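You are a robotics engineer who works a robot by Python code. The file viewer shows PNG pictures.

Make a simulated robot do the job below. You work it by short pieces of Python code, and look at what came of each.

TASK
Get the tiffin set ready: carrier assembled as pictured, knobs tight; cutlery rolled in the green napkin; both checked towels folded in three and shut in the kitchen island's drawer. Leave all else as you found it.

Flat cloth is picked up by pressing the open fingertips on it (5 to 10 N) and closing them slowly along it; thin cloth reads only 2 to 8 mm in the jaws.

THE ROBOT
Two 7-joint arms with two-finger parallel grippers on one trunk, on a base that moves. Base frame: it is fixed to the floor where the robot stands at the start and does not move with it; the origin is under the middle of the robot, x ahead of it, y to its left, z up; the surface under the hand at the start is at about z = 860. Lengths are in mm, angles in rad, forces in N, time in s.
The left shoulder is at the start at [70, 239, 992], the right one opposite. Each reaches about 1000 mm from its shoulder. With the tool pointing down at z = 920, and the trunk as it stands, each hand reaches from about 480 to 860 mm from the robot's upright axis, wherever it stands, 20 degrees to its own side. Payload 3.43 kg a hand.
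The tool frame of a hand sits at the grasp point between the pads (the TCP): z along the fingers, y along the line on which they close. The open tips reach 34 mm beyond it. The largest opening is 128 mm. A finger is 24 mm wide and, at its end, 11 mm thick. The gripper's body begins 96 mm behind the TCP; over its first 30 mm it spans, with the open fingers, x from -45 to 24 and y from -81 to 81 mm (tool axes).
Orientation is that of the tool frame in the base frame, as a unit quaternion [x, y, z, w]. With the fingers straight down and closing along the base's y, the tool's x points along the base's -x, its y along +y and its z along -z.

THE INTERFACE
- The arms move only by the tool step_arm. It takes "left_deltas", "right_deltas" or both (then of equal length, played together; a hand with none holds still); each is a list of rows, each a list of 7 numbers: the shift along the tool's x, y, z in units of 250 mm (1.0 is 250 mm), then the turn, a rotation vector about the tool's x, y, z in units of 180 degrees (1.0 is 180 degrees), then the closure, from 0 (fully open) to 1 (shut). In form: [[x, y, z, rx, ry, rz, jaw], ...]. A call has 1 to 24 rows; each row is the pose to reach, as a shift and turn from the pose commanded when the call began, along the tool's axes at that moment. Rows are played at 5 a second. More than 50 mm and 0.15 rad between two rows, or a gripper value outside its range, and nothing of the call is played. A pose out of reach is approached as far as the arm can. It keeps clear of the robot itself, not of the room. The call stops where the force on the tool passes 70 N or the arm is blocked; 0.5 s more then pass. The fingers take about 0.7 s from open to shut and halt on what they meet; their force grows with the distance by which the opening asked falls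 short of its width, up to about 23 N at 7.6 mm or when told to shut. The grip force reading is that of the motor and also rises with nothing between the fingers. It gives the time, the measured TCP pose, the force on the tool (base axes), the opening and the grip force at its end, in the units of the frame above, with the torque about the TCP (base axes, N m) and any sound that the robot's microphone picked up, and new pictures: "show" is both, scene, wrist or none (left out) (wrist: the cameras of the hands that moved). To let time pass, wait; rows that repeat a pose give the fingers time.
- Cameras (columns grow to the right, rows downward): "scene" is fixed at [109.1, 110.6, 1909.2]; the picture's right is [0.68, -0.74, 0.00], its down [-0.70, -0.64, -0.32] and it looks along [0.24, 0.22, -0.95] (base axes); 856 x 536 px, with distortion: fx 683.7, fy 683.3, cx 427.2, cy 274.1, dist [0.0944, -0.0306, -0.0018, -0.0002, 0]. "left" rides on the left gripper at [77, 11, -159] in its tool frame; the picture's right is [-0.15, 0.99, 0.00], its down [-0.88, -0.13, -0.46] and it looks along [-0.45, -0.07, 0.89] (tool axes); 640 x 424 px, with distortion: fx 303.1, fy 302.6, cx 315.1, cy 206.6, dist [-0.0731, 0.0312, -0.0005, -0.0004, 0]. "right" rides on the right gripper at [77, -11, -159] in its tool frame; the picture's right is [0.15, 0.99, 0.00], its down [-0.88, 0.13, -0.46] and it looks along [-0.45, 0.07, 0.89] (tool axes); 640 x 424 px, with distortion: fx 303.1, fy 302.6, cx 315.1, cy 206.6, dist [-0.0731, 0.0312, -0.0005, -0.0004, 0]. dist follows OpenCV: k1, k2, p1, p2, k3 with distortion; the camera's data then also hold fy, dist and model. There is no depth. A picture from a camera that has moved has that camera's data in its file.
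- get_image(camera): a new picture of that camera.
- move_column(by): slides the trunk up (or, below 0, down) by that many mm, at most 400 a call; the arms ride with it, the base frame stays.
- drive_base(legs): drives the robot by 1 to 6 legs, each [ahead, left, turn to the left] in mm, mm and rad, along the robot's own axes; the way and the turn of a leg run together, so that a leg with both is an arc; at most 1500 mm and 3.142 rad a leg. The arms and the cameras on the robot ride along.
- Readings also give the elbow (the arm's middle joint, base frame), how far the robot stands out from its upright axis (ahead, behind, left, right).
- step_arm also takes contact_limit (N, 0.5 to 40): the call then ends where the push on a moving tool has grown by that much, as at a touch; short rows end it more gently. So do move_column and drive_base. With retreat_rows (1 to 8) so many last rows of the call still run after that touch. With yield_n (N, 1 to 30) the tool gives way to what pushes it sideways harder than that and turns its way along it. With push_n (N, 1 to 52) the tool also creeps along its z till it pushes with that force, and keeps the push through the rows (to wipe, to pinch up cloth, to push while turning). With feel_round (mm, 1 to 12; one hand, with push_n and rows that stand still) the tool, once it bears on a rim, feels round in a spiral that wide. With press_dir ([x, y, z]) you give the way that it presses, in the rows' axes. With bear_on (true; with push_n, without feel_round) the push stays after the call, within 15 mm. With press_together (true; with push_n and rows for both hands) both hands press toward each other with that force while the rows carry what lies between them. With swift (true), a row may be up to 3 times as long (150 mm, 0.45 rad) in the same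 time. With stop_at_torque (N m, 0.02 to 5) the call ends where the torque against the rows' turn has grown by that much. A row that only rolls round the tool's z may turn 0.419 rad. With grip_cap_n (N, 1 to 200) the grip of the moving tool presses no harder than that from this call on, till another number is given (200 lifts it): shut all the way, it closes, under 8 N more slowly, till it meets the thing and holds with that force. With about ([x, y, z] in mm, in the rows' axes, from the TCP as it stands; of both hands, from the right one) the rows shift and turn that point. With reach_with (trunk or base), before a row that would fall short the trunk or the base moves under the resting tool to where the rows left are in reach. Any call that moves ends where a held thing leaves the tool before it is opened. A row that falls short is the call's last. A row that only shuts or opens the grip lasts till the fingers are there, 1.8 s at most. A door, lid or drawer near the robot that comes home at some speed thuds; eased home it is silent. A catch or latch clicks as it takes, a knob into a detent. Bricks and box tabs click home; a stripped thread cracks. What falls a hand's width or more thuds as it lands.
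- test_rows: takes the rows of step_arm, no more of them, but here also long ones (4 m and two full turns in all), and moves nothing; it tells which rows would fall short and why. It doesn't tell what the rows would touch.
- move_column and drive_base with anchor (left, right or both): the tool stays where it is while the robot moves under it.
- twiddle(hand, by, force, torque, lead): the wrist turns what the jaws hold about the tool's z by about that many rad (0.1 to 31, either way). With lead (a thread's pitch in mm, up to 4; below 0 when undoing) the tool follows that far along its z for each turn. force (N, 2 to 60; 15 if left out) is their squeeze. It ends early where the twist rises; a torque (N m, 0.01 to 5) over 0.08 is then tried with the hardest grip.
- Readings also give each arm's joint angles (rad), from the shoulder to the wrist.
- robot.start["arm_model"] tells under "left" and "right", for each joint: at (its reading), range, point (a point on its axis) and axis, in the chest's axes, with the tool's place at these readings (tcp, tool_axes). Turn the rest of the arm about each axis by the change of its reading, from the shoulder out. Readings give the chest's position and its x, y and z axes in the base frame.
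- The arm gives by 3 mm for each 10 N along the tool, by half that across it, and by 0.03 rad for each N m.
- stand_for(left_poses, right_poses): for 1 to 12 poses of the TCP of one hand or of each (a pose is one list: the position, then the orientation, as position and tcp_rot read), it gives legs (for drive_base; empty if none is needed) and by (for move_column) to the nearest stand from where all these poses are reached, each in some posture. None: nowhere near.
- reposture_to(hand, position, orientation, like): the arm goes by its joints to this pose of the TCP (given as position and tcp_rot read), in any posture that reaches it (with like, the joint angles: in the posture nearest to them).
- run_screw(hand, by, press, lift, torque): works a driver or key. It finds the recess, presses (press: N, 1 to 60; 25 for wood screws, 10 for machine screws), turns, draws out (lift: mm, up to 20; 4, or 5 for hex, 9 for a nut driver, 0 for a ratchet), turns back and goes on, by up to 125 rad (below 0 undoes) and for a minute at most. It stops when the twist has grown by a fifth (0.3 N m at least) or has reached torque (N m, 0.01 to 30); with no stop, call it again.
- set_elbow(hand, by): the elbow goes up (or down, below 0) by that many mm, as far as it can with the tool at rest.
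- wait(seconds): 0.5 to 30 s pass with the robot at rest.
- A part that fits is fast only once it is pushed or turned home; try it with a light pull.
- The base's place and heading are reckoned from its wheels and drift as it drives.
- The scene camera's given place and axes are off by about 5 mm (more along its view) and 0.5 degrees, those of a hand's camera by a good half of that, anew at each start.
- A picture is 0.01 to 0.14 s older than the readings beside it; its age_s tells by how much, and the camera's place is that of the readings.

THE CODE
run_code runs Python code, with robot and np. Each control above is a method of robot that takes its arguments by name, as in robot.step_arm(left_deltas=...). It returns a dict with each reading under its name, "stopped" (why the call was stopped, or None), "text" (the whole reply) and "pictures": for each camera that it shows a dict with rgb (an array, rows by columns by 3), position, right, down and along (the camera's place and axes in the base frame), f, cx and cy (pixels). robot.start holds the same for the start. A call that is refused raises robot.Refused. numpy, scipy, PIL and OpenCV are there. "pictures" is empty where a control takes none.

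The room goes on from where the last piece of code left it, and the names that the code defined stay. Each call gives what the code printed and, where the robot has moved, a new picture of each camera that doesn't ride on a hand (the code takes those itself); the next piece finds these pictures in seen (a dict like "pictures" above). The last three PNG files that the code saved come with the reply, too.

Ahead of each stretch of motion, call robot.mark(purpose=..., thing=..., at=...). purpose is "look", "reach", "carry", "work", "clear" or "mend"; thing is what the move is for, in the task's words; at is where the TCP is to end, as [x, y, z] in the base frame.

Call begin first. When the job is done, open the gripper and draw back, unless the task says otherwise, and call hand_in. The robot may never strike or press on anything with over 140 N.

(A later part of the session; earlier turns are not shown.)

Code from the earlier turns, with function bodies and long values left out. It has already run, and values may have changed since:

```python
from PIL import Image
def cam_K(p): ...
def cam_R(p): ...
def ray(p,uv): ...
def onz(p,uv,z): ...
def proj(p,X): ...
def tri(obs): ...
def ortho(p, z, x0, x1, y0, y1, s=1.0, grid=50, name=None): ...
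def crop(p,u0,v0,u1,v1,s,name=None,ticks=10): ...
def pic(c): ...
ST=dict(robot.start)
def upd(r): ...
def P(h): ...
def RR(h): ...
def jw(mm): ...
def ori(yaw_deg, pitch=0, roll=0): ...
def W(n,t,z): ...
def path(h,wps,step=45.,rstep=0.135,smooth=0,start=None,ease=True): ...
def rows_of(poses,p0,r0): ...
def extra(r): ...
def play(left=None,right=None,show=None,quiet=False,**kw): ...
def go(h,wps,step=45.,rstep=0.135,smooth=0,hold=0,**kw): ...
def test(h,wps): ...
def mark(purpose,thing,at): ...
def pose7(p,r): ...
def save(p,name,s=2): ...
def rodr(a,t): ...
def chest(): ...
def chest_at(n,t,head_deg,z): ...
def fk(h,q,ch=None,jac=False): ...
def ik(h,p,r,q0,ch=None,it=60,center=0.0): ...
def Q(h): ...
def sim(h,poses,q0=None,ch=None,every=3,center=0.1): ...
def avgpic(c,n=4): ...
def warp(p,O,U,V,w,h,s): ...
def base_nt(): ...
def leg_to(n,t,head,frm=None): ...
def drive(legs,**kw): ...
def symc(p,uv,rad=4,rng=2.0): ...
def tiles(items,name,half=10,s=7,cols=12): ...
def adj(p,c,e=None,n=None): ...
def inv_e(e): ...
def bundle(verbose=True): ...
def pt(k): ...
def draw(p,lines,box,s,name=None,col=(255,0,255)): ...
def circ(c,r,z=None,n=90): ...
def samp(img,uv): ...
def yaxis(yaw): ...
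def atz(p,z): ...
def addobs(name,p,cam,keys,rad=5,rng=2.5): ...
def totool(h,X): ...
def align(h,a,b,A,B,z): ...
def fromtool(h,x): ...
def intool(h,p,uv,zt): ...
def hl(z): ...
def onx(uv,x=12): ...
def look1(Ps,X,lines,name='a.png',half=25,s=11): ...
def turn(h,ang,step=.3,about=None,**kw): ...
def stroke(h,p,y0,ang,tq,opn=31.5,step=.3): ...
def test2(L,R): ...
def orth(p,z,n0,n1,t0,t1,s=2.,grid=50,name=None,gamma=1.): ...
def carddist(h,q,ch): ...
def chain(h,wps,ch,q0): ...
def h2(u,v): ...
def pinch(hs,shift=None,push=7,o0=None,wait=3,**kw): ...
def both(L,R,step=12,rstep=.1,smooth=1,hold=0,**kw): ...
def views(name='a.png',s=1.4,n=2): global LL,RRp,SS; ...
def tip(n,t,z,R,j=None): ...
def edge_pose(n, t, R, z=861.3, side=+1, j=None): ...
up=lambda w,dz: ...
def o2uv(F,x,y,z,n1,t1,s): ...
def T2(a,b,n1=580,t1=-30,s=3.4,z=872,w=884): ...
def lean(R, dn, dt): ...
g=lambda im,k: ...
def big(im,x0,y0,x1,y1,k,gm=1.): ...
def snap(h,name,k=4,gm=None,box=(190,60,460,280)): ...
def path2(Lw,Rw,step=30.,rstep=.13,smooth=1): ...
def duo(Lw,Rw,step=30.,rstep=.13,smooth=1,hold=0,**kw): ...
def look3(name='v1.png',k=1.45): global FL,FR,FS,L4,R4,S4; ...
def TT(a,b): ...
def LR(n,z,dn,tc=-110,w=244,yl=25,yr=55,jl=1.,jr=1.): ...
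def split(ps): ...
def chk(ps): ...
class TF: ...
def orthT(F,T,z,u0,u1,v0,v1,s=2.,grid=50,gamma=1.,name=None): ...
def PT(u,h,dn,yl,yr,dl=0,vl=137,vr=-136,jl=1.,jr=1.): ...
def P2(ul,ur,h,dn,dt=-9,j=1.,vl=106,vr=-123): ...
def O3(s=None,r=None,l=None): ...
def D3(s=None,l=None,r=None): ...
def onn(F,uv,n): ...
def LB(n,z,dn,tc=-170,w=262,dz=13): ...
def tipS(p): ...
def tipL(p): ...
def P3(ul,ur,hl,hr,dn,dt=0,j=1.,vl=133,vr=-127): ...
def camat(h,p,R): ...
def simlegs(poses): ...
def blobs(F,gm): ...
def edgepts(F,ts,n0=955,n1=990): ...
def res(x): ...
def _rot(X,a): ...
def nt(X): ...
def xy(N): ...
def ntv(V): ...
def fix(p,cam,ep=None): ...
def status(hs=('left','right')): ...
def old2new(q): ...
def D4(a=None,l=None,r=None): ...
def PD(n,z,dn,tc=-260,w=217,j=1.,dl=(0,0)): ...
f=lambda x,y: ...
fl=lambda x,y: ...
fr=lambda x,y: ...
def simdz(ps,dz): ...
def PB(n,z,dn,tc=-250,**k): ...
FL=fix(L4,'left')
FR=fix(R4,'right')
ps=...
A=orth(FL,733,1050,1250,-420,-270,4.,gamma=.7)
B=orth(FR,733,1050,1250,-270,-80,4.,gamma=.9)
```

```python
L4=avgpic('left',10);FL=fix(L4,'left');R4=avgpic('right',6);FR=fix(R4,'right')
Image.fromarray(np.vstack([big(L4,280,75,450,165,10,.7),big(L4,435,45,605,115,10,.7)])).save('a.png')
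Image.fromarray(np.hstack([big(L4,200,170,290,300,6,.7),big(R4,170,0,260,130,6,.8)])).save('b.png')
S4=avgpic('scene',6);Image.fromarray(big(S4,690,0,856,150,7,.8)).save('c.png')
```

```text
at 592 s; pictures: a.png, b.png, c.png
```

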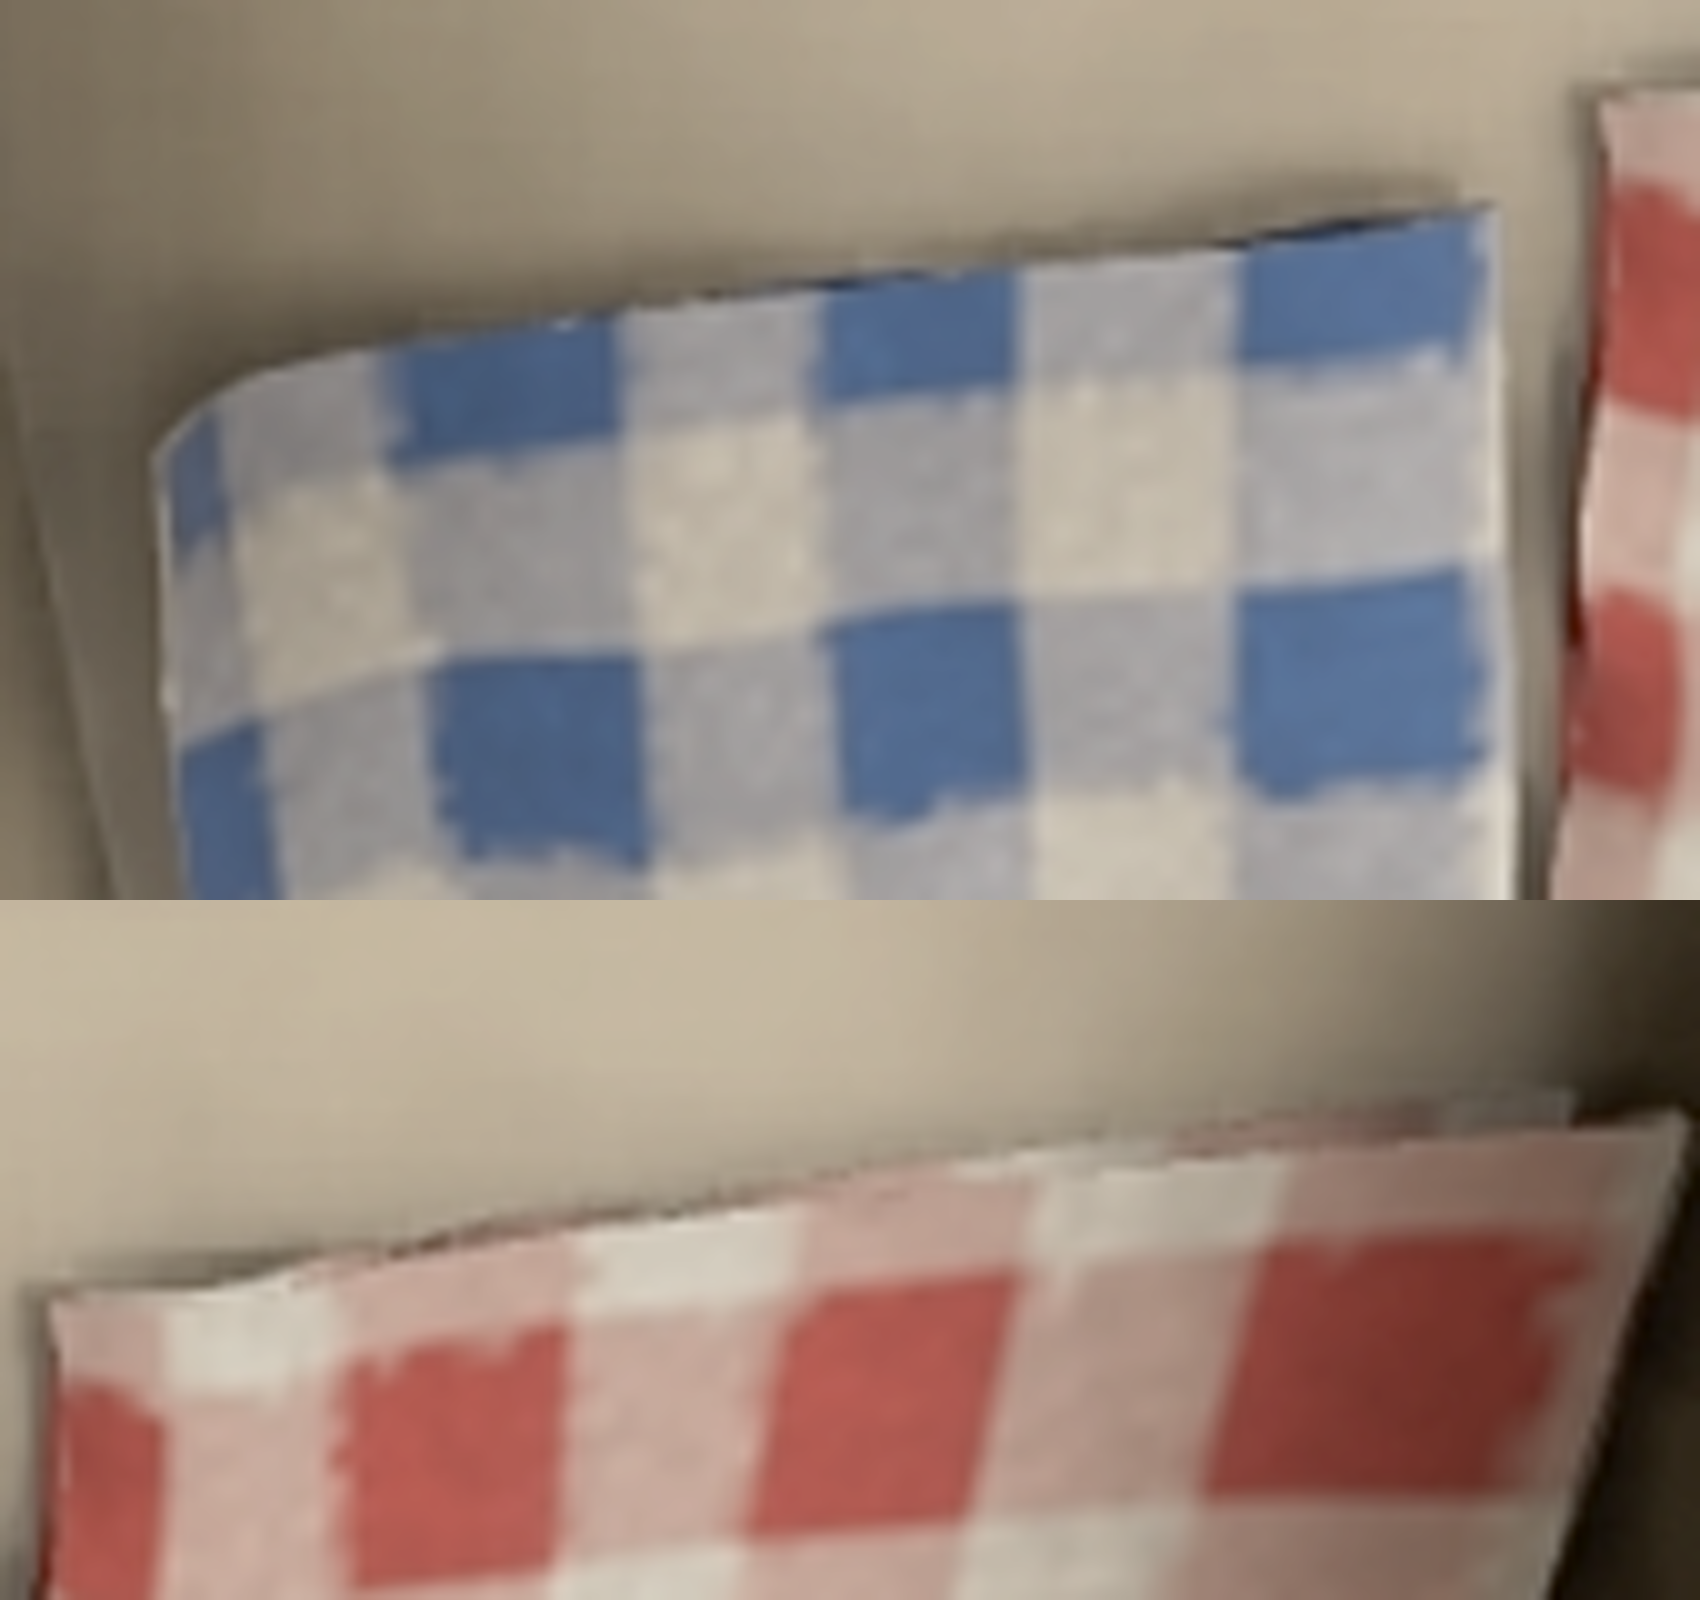

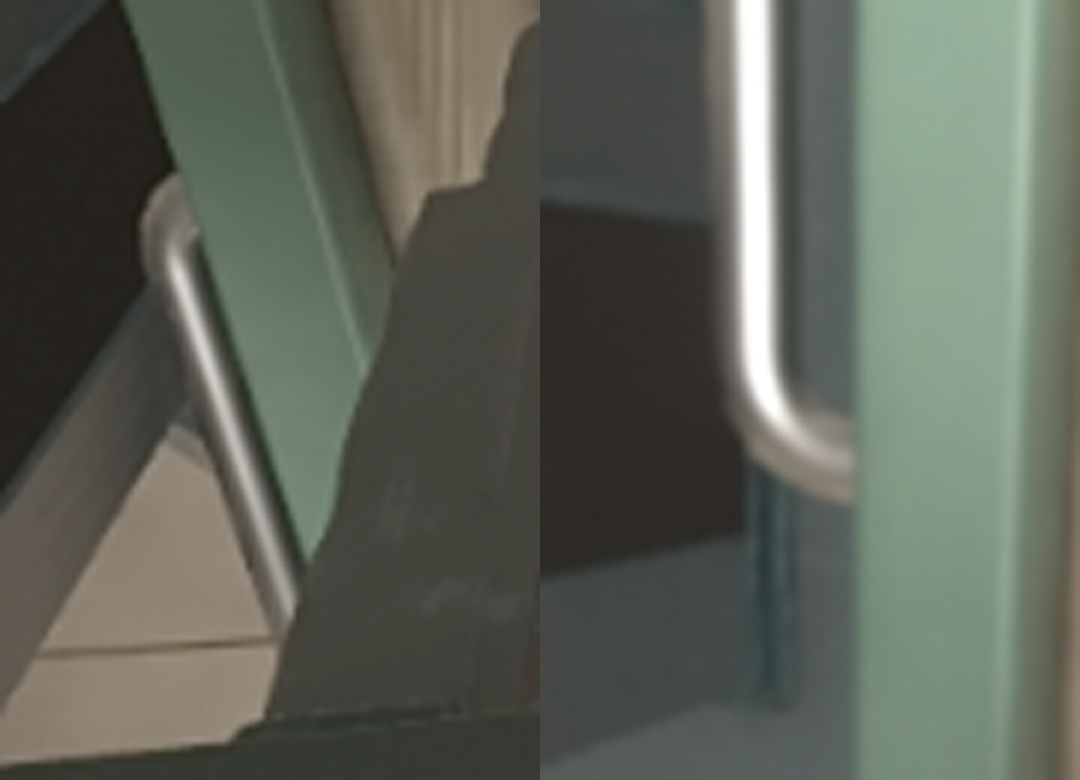

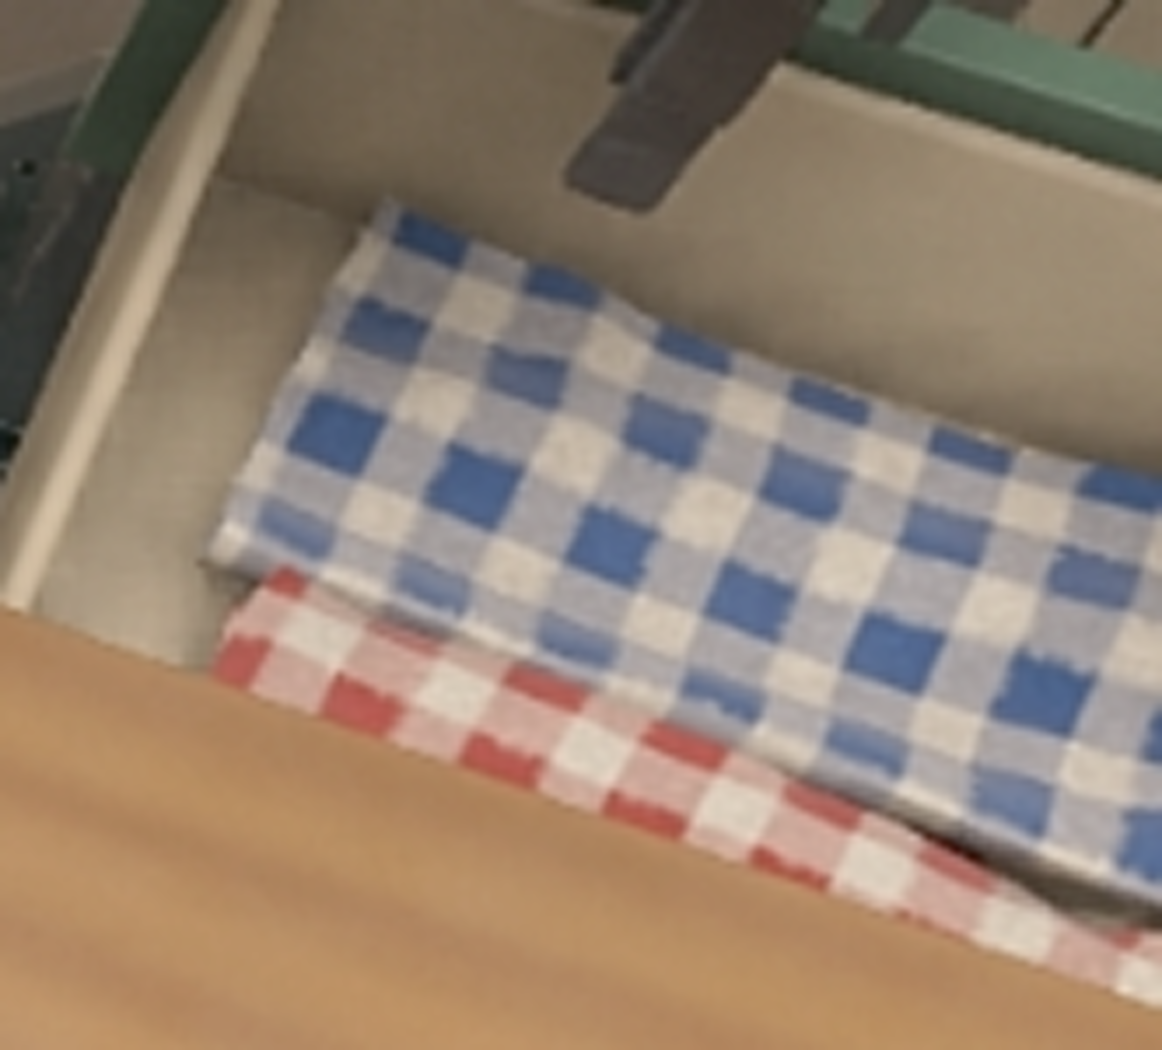

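```python
for z in (750,770,790):
    print(z,'R bar',nt(onz(FR,(206.7,30),z)).round(),'R leg',nt(onz(FR,(221,77),z)).round(),'L bar',nt(onz(FL,(240,250),z)).round(),'L leg',nt(onz(FL,(232,204),z)).round())
for z in (824,830):
    print('panel top outer',nt(onz(FR,(223,30),z)).round(),nt(onz(FL,(240,230),z)).round())
# earlier right view, rebuilt from its pose
Rold=lean(ori(90.2),0.8,0);Pold=W(1198.2,-143.6,775.5)
M=Rold*RR('right').inv();Fo=dict(FR);Fo['position']=Pold+M.apply(np.array(FR['position'])-P('right'))
for k in ('right','down','along'): Fo[k]=M.apply(FR[k])
for z in (750,770,790): print(z,'old R bar',nt(onz(Fo,(132.4,20.7),z)).round(),'leg',nt(onz(Fo,(149,84),z)).round())
```

```text
750 R bar [1308. -226.  750.] R leg [1296. -192.  750.] L bar [1310. -255.  750.] L leg [1303. -313.  750.]
770 R bar [1300. -226.  770.] R leg [1289. -194.  770.] L bar [1300. -269.  770.] L leg [1293. -323.  770.]
790 R bar [1292. -225.  790.] R leg [1281. -196.  790.] L bar [1290. -282.  790.] L leg [1283. -332.  790.]
panel top outer [1268. -226.  824.] [1267. -325.  824.]
panel top outer [1266. -226.  830.] [1264. -328.  830.]
750 old R bar [1311. -223.  750.] leg [1304. -191.  750.]
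770 old R bar [1301. -222.  770.] leg [1295. -194.  770.]
790 old R bar [1290. -222.  790.] leg [1285. -197.  790.]
at 592 s; pictures: none, as the robot has not moved
```

```python
def Rv(yaw,dn,dt=0): return lean(ori(yaw),dn,dt)
def tryh(h,t,yaw,l0=0,l1=15,dt=0):
    w=[tip(1215,nt(P(h))[1],865,Rv(90,-5)),tip(1335,t,850,Rv(yaw,l0,dt)),tip(1335,t,750,Rv(yaw,l0,dt)),tip(1170,t,750,Rv(yaw,(l0+l1)/2,dt)),tip(990,t,750,Rv(yaw,l1,dt))]
    chain(h,[x[:2] for x in w],chest(),Q(h));print(robot.test_rows(**{h+'_deltas':rows_of([(p,q,0.) for p,q,_ in w],P(h),RR(h))})['text'])
tryh('left',-275,90,-5,12);tryh('right',-245,90,-5,12)
```

```text
left [1212. -357.  899.] [ 0.8   0.77 -1.86  2.36  0.67 -1.44  0.15] err 0.0 marg 0.15 card 637.0
left [1332. -275.  884.] [ 0.45  0.53 -1.84  2.39  0.39 -1.73  0.3 ] err 0.0 marg 0.12 card 656.0
left [1332. -275.  784.] [ 0.28  0.56 -1.72  2.1   0.29 -1.5   0.1 ] err 0.0 marg 0.41 card 645.0
left [1172. -275.  784.] [ 0.4   0.54 -1.53  1.98  0.37 -1.46 -0.1 ] err 0.0 marg 0.53 card 543.0
left [ 997. -275.  783.] [ 0.56  0.47 -1.42  1.71  0.44 -1.31 -0.28] err 0.0 marg 0.69 card 457.0
left hand would fall short: row 4, 5 (row 4: the arm would meet the other arm; short by 47.0 mm and 0.035 rad; another posture of the arm reaches the last pose; with reach_with the robot looks for a place from which the rows are in reach)
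right [1212. -143.  899.] [ 0.89  0.3  -1.94  2.2  -2.35  1.52  0.47] err 0.0 marg 0.32 card 346.0
right [1332. -245.  884.] [ 0.77 -0.06 -2.09  2.07 -2.4   1.58  0.77] err 0.0 marg 0.34 card 378.0
right [1332. -245.  784.] [ 0.62 -0.   -2.11  1.81 -2.54  1.43  0.58] err 0.0 marg 0.32 card 390.0
right [1172. -245.  784.] [ 0.79  0.05 -2.02  1.7  -2.5   1.35  0.41] err 0.0 marg 0.36 card 357.0
right [ 997. -245.  783.] [ 0.92  0.05 -1.95  1.43 -2.45  1.19  0.19] err 0.0 marg 0.41 card 345.0
every row is in reach
at 592 s; pictures: scene
```

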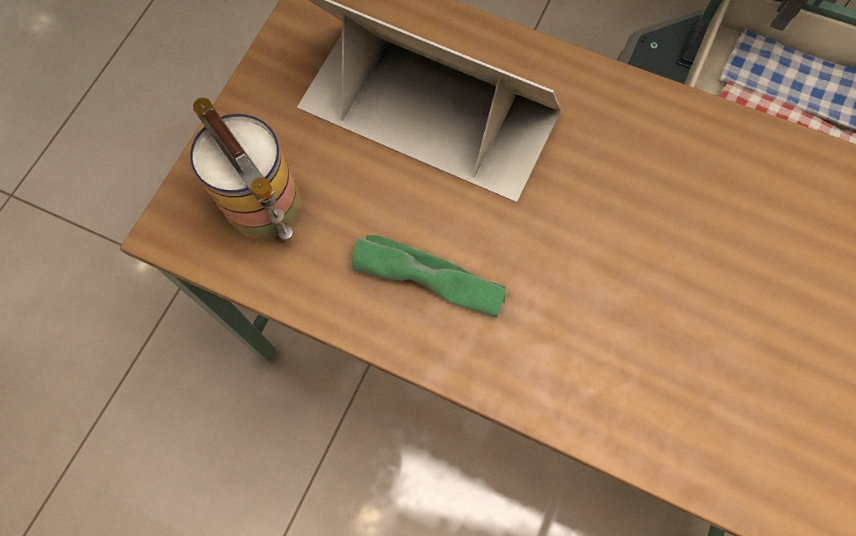

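```python
Lw=[tip(1212,-348,868,Rv(90,-5),jw(14)),tip(1338,-268,858,Rv(90,-4),1.),tip(1338,-266,805,Rv(90,-3),1.)]
Rw=[tip(1170,-125,872,Rv(90,-3),jw(40)),tip(1090,-10,905,Rv(90,0),jw(90)),tip(1075,10,910,Rv(90,0),jw(110))]
chk(list(zip(Lw,Rw))+[(tip(1338,-266,750,Rv(90,-3)),Rw[-1]),(tip(1170,-266,750,Rv(90,4)),Rw[-1]),(tip(990,-266,750,Rv(90,12)),Rw[-1])])
```

```text
left [1209. -348.  902.] [ 0.81  0.75 -1.86  2.36  0.68 -1.45  0.16] err 0.0 marg 0.15 card 629.0
left [1336. -268.  892.] [ 0.47  0.5  -1.88  2.41  0.38 -1.77  0.35] err 0.0 marg 0.1 card 657.0
left [1336. -266.  839.] [ 0.36  0.53 -1.82  2.26  0.28 -1.66  0.23] err 0.0 marg 0.25 card 650.0
left [1336. -266.  784.] [ 0.25  0.54 -1.71  2.1   0.23 -1.53  0.1 ] err 0.0 marg 0.41 card 646.0
left [1172. -266.  784.] [ 0.39  0.52 -1.51  1.98  0.35 -1.47 -0.1 ] err 0.0 marg 0.53 card 537.0
left [ 997. -266.  783.] [ 0.56  0.45 -1.41  1.7   0.43 -1.32 -0.28] err 0.0 marg 0.68 card 449.0
right [1168. -125.  906.] [ 0.95  0.37 -1.92  2.19 -2.32  1.48  0.4 ] err 0.0 marg 0.33 card 348.0
right [1090.  -10.  939.] [ 1.02  0.7  -1.81  2.26 -2.28  1.41  0.11] err 0.0 marg 0.26 card 346.0
right [1075.   10.  944.] [ 1.02  0.76 -1.77  2.24 -2.25  1.4   0.03] err 0.0 marg 0.27 card 329.0
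right [1075.   10.  944.] [ 1.01  0.76 -1.75  2.24 -2.25  1.41  0.02] err 0.0 marg 0.27 card 329.0
right [1075.   10.  944.] [ 1.    0.76 -1.74  2.24 -2.25  1.42  0.02] err 0.0 marg 0.27 card 329.0
right [1075.   10.  944.] [ 0.99  0.76 -1.73  2.24 -2.25  1.42  0.01] err 0.0 marg 0.27 card 329.0
every row is in reach
at 592 s; pictures: scene
```

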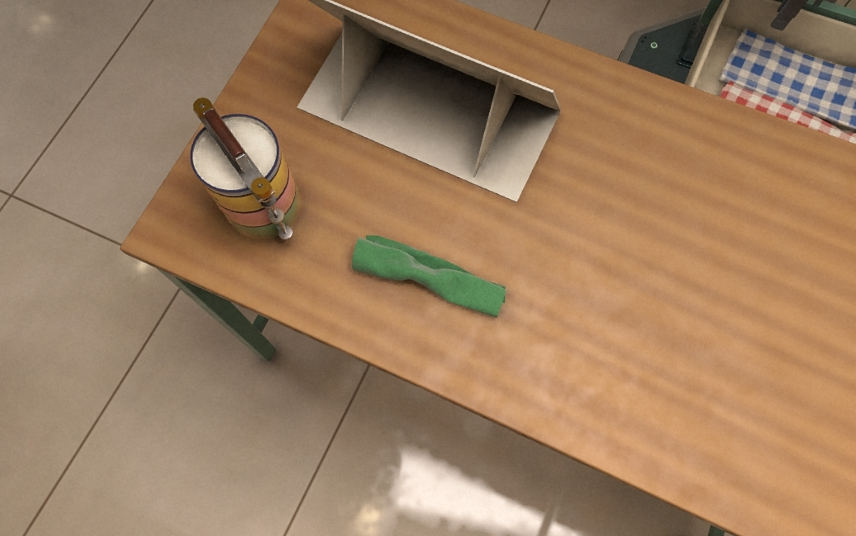

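```python
mark('reach',"kitchen island's drawer",tip(1338,-266,750,Rv(90,-3))[0])
r=duo(Lw,Rw,step=[22,32,22],smooth=1)
look3('v1.png')
Image.fromarray(big(L4,0,0,640,424,2.4,.8)).save('a.png')
```

```text
>> left joints allow a turn about the tool's z of: [4.014, -4.189] | right joints allow a turn about the tool's z of: [3.665, -3.491]
left nt [1337.6 -265.6  839.2] ypr [89.8  0.5 -3.2] F [-0.2 -0.9 -0.1] T [0.14, 0.02, 0.01] open 0.0 grip 15.6 q [0.585, 0.44, -2.089, 2.267, 0.36, -1.59, 0.487] elb [1178. -567. 1094.]
right nt [1075.4   10.   943.4] ypr [90.2  0.5  0.1] F [ 0.1 -0.1 -0.5] T [0.02, 0.0, -0.02] open 110.4 grip 0.1 q [1.115, 0.745, -1.888, 2.253, -2.25, 1.328, 0.089] elb [1074.  335. 1279.]
at 595 s; pictures: scene, v1.png, a.png
```

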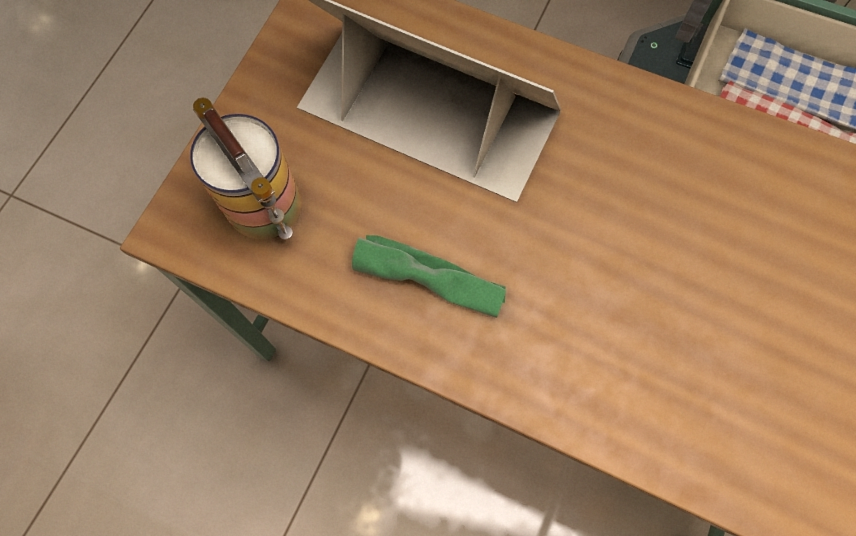

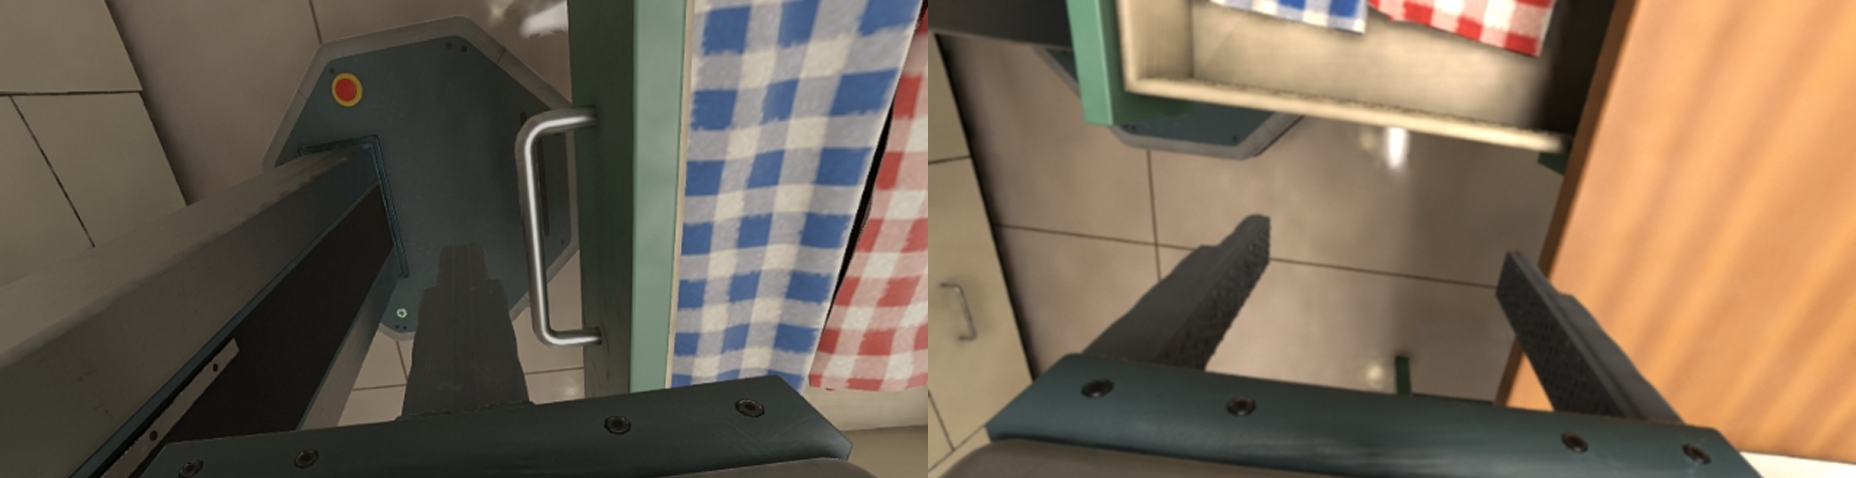

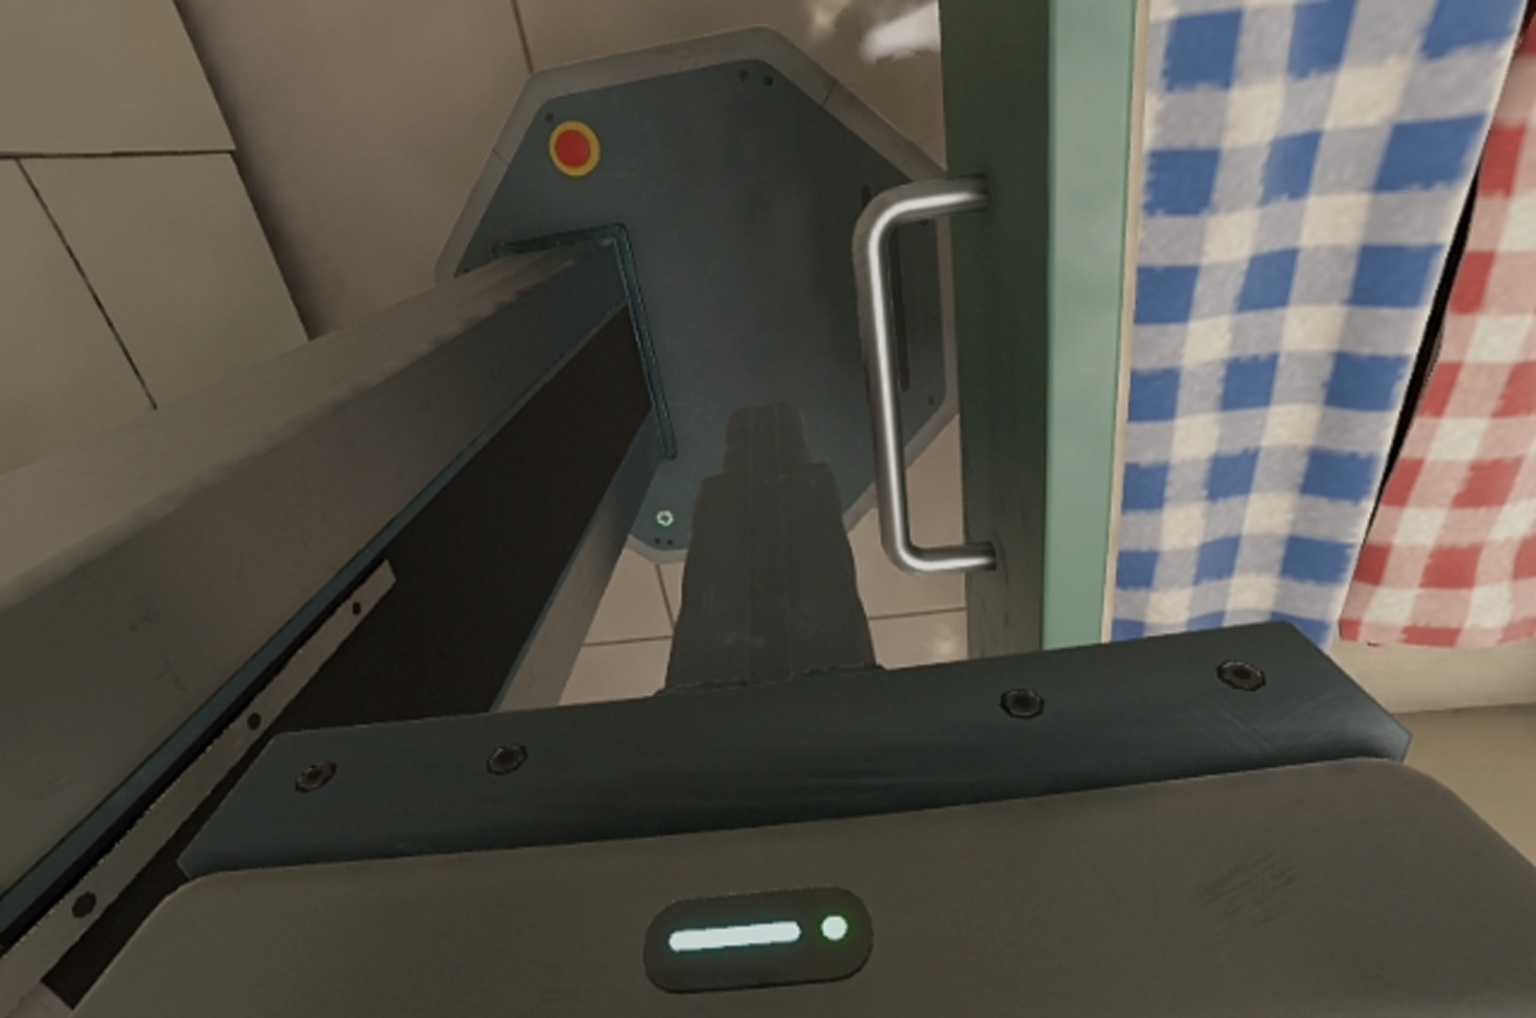

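```python
f=lambda x,y:(x/2.4,y/2.4)
print('legs',onn(FL,f(985,193),1265),onn(FL,f(993,556),1265))
for z in (765,770,775): print(z,'bar',nt(onz(FL,f(882,370),z)).round(1),'outer',nt(onz(FL,f(864,370),z)).round(1))
print('panel top',nt(onz(FL,f(1046,370),826)).round(1),'bottom',onn(FL,f(958,370),1265))
Image.fromarray(big(R4,330,20,530,330,4,.75)).save('a.png')
print('frame',[onn(FR,p,n) for p in [(423,108),(438,118)] for n in (950,965)])
```

```text
legs [1265.  -322.1  761.8] [1265.  -195.1  768.4]
765 bar [1300.7 -270.7  765. ] outer [1306.7 -271.4  765. ]
770 bar [1301.1 -272.3  770. ] outer [1307. -273.  770.]
775 bar [1301.5 -273.9  775. ] outer [1307.2 -274.6  775. ]
panel top [1265.  -285.1  826. ] bottom [1265.  -248.2  706.6]
frame [array([950. , -31.5, 729.8]), array([965. , -35. , 770.3]), array([950. , -28.6, 781.1]), array([965. , -32.5, 816. ])]
at 595 s; pictures: a.png
```

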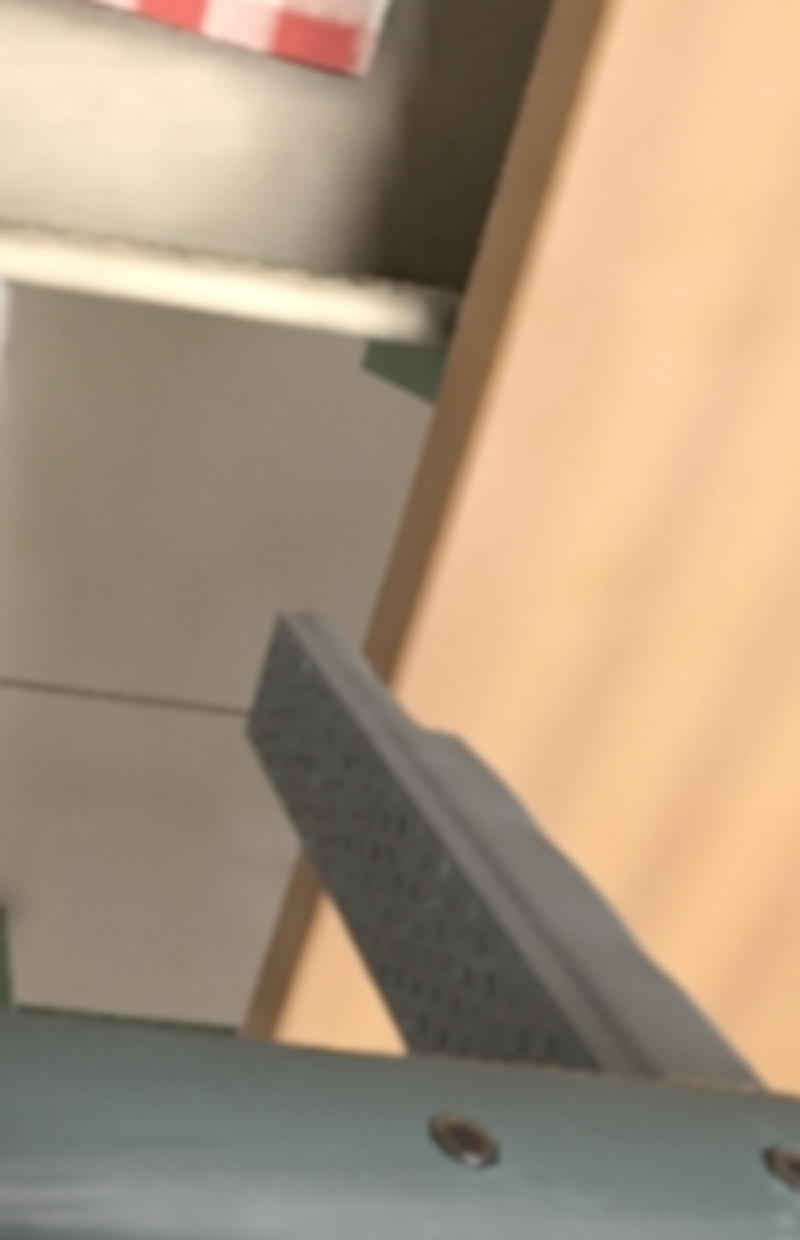

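```python
go('left',[tip(1334,-263,760,Rv(90,-2),1.),tip(1326,-262,747,Rv(90,-2),1.)],step=18,smooth=1,quiet=True)
mark('work',"kitchen island's drawer",tip(1016,-262,747,Rv(90,8))[0])
r=go('left',[tip(1300,-262,747,Rv(90,-1),1.)],step=5,contact_limit=30)
F=np.linalg.norm(ST['left force']) if 'left force' in ST else None
print(F,[k for k in ST.keys()])
snap('left','a.png',2)
```

```text
>> left joints allow a turn about the tool's z of: [3.84, -4.189]
  >> left joints allow a turn about the tool's z of: [3.84, -4.189]
left nt [1301.5 -262.4  780.7] ypr [90.5 -0.4 -1.1] F [ 3.4  0.  -2.5] T [0.13, 0.09, 0.03] open 0.0 grip 16.1 q [0.59, 0.445, -2.077, 2.079, 0.337, -1.412, 0.422] elb [1176. -569. 1097.]
None ['stopped', 'text', 'clock', 'left_position', 'left_tcp_rot', 'left_wrist_force', 'left_ft_torque', 'left_opening', 'left_grasp_force', 'left_joint angles', 'left_elbow', 'right_position', 'right_tcp_rot', 'right_wrist_force', 'right_ft_torque', 'right_opening', 'right_grasp_force', 'right_joint angles', 'right_elbow', 'trunk travel left (down, up)', 'robot x, y, heading', 'stands out', 'chest position', 'chest axes', 'pictures', 'arm_model', "left joints allow a turn about the tool's z of", "right joints allow a turn about the tool's z of", 'left_mean force', 'right_mean force', 'stopped in row 15 (right hand)', 'stopped in row 8 (right hand)', 'stopped in row 7 (right hand)', 'fingers rolled', 'strokes', 'stopped in row 6 (right hand)', 'stopped in row 9 (left hand)', 'stopped in row 5 (left hand)', 'stopped in row 8 (left hand)', 'stopped in row 10 (right hand)', 'stopped in row 4 (left hand)', 'stopped in row 5 (right hand)', 'stopped in row 4 (right hand)', 'cut short']
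at 598 s; pictures: scene, a.png
```

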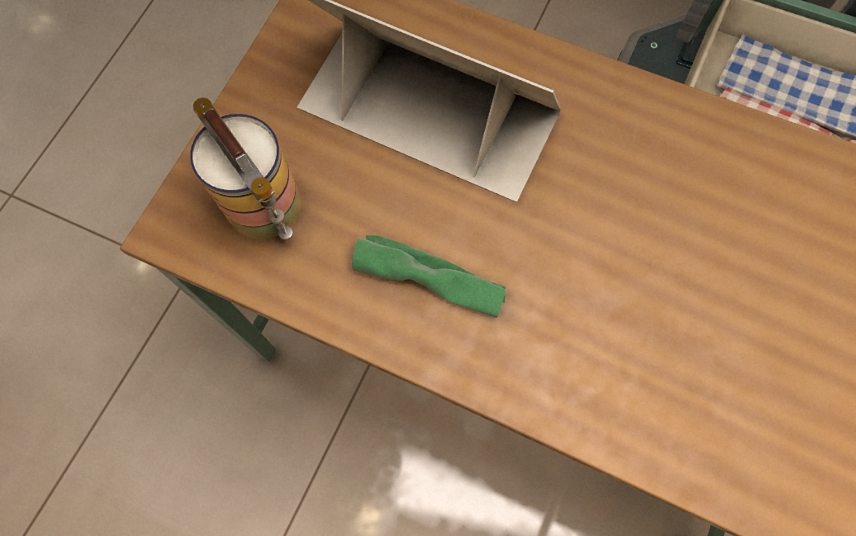

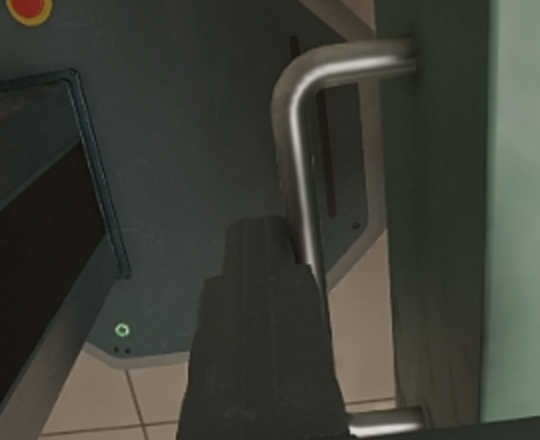

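```python
r=go('left',[tip(1062,-262,747,Rv(90,7),1.)],step=16,smooth=3)
if not r['stopped']:
    r=go('left',[tip(1004,-262,747,Rv(90,8),1.)],step=4,contact_limit=12)
print(r['text'][:900])
look3('v1.png')
```

```text
>> left joints allow a turn about the tool's z of: [3.665, -4.363]
left nt [1066.1 -262.1  780.8] ypr [89.6  0.2  6.9] F [ 2.2 -2.1 -3.1] T [0.14, -0.08, 0.01] open 0.0 grip 17.1 q [0.871, 0.431, -1.96, 1.812, 0.585, -1.196, 0.154] elb [1086. -564. 1169.]
  >> left joints allow a turn about the tool's z of: [3.665, -4.363] | heard: thud | stopped in row 15 (left hand): the force on the tool changed by as much as was asked; the commanded pose now lies on the row's line, as far along as the tool got
STOPPED stopped in row 15 (left hand): the force on the tool changed by as much as was asked; the commanded pose now lies on the row's line, as far along as the tool got
left nt [1019.7 -260.4  782.5] ypr [90.  -0.   7.6] F [ 3.  -0.5  0.5] T [0.12, -0.06, 0.02] open 0.0 grip 15.8 q [0.92, 0.414, -1.944, 1.726, 0.654, -1.14, 0.091] elb [1070. -557. 1181.]
clock: 605.9
left_position: [1054.0, 67.4, 782.5]
left_tcp_rot: [0.799, -0.598, -0.04, 0.053]
left_wrist_force: [3.0, 0.4, 0.5]
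left_ft_torque: [0.12, -0.06, 0.02]
left_opening: 0.0
left_grasp_force: 15.8
left_joint angles: [0.92, 0.414, -1.944, 1.726, 0.654, -1.14, 0.091]
left_elbow: [1186.0, -203.0, 1181.0]
right_position: [1031.0, 342.2, 943.3]
right_tcp_rot: [0.801, -0.598, 0.004, 0.003]
right_wrist_force: [0.1, 0.7, 0.0]
right_ft_torque: [-0.11, 0.0, 0.01]
right_opening: 110.4
right_grasp_force: 0.1
right_joint angles: [1.115, 0.745, -1.888, 2.255, -2.25, 1.33, 0.091]
right_elbow: [939.0, 654.0, 1279.0]
left joints allow a turn about the tool's z of: [3.665, -4.363]
trunk travel left (down, up): [-916.0, 24.0]
robot x, y, heading: [1439.0, 278.6, -2.845]
stands out: [480.0, 300.0, 460.0, 590.0]
chest position: [1434.9, 277.2, 1435.5]
chest axes: [[-0.9554, -0.2952, -0.0033], [0.2952
at 606 s; pictures: scene, v1.png
```

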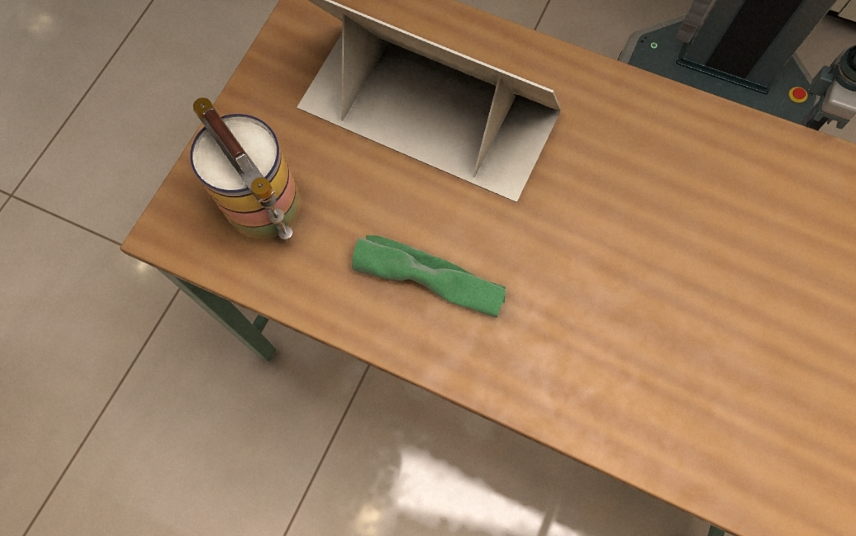

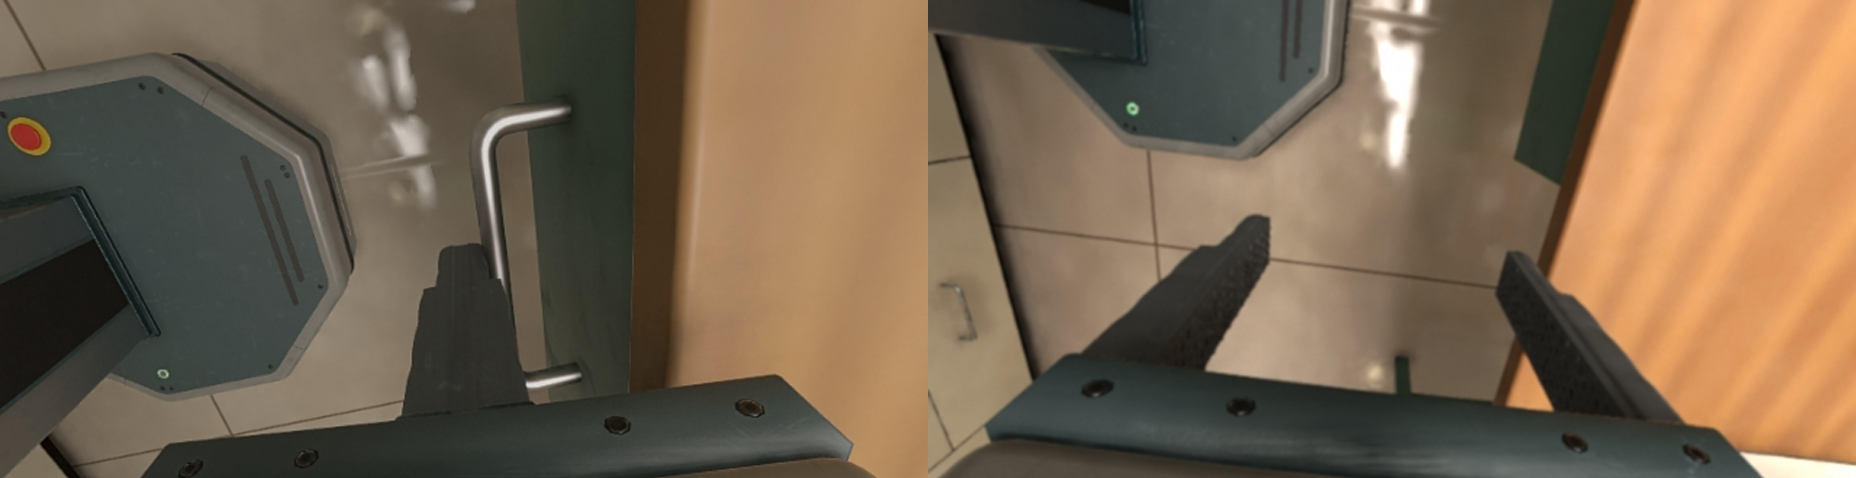

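```python
R4=avgpic('right',8);FR=fix(R4,'right')
print('panel corner',nt(onz(FR,fr(1515,158),706.6)).round(1),' legs',[onn(FL,fl(*p),961) for p in [(568,108),(580,374)]],'bottom',nt(onz(FL,fl(530,200),706.6)).round(1))
Image.fromarray(big(R4,380,0,500,160,7,.6)).save('a.png')
```

```text
panel corner [964.  -24.6 706.6]  legs [array([ 961. , -325.5,  754.3]), array([ 961. , -190.6,  760.1])] bottom [ 967.7 -275.7  706.6]
at 606 s; pictures: a.png
```

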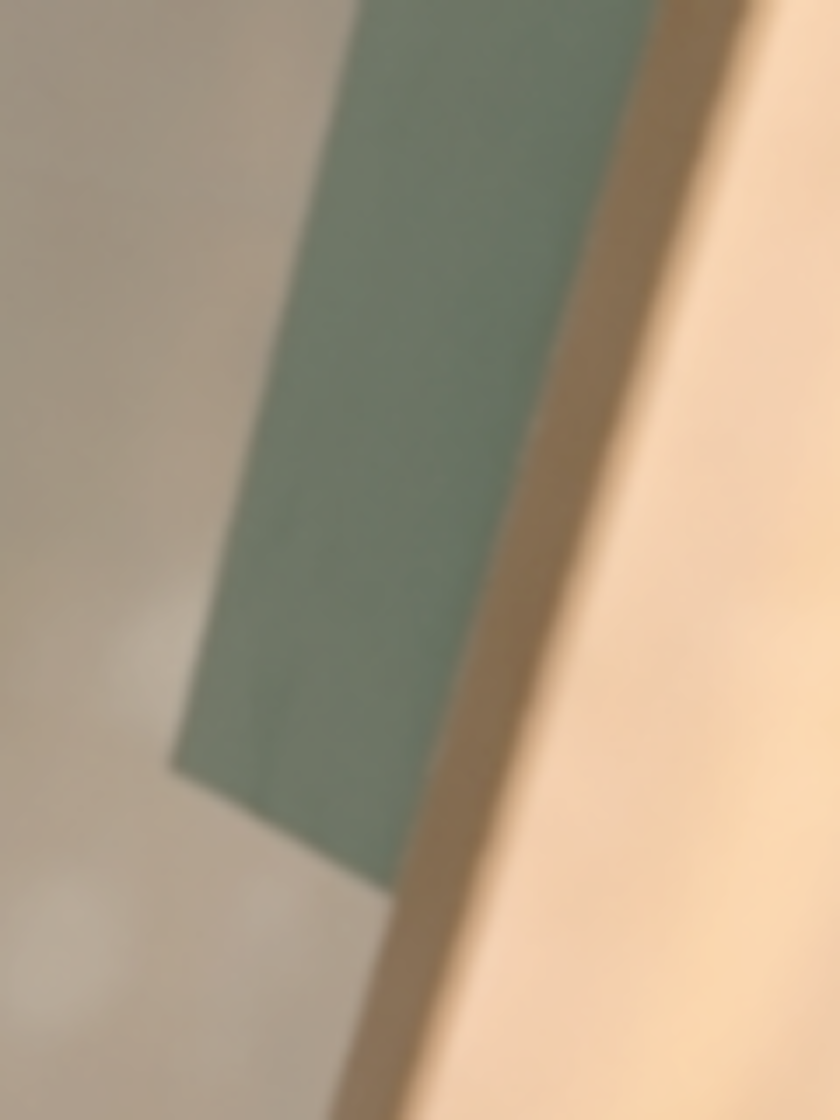

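```python
w=[tip(1075,-268,775,Rv(90,6),1.),tip(1115,-290,850,Rv(90,2),jw(60)),tip(1110,-305,925,Rv(90,0),0.)]
mark('clear',"kitchen island's drawer",w[-1][0])
r=go('left',w,step=28,smooth=1,hold=1)
look3('v1.png')
Image.fromarray(np.hstack([big(S4,160,80,330,260,5),big(S4,340,190,520,370,5)])).save('a.png')
print('panel',nt(onz(FR,fr(1515,158),706.6)).round(1))
Image.fromarray(big(robot.start['pictures']['scene'],0,0,856,536,1.5)).save('b.png')
```

```text
>> left joints allow a turn about the tool's z of: [3.665, -3.316]
left nt [1111.5 -306.1  957. ] ypr [90.1  0.   1. ] F [-0.6 -0.6 -0.5] T [0.12, -0.05, -0.03] open 127.5 grip 0.0 q [1.084, 0.618, -1.881, 2.332, 0.848, -1.456, 0.241] elb [1066. -635. 1255.]
panel [964.5 -24.8 706.6]
at 608 s; pictures: scene, v1.png, a.png, b.png
```

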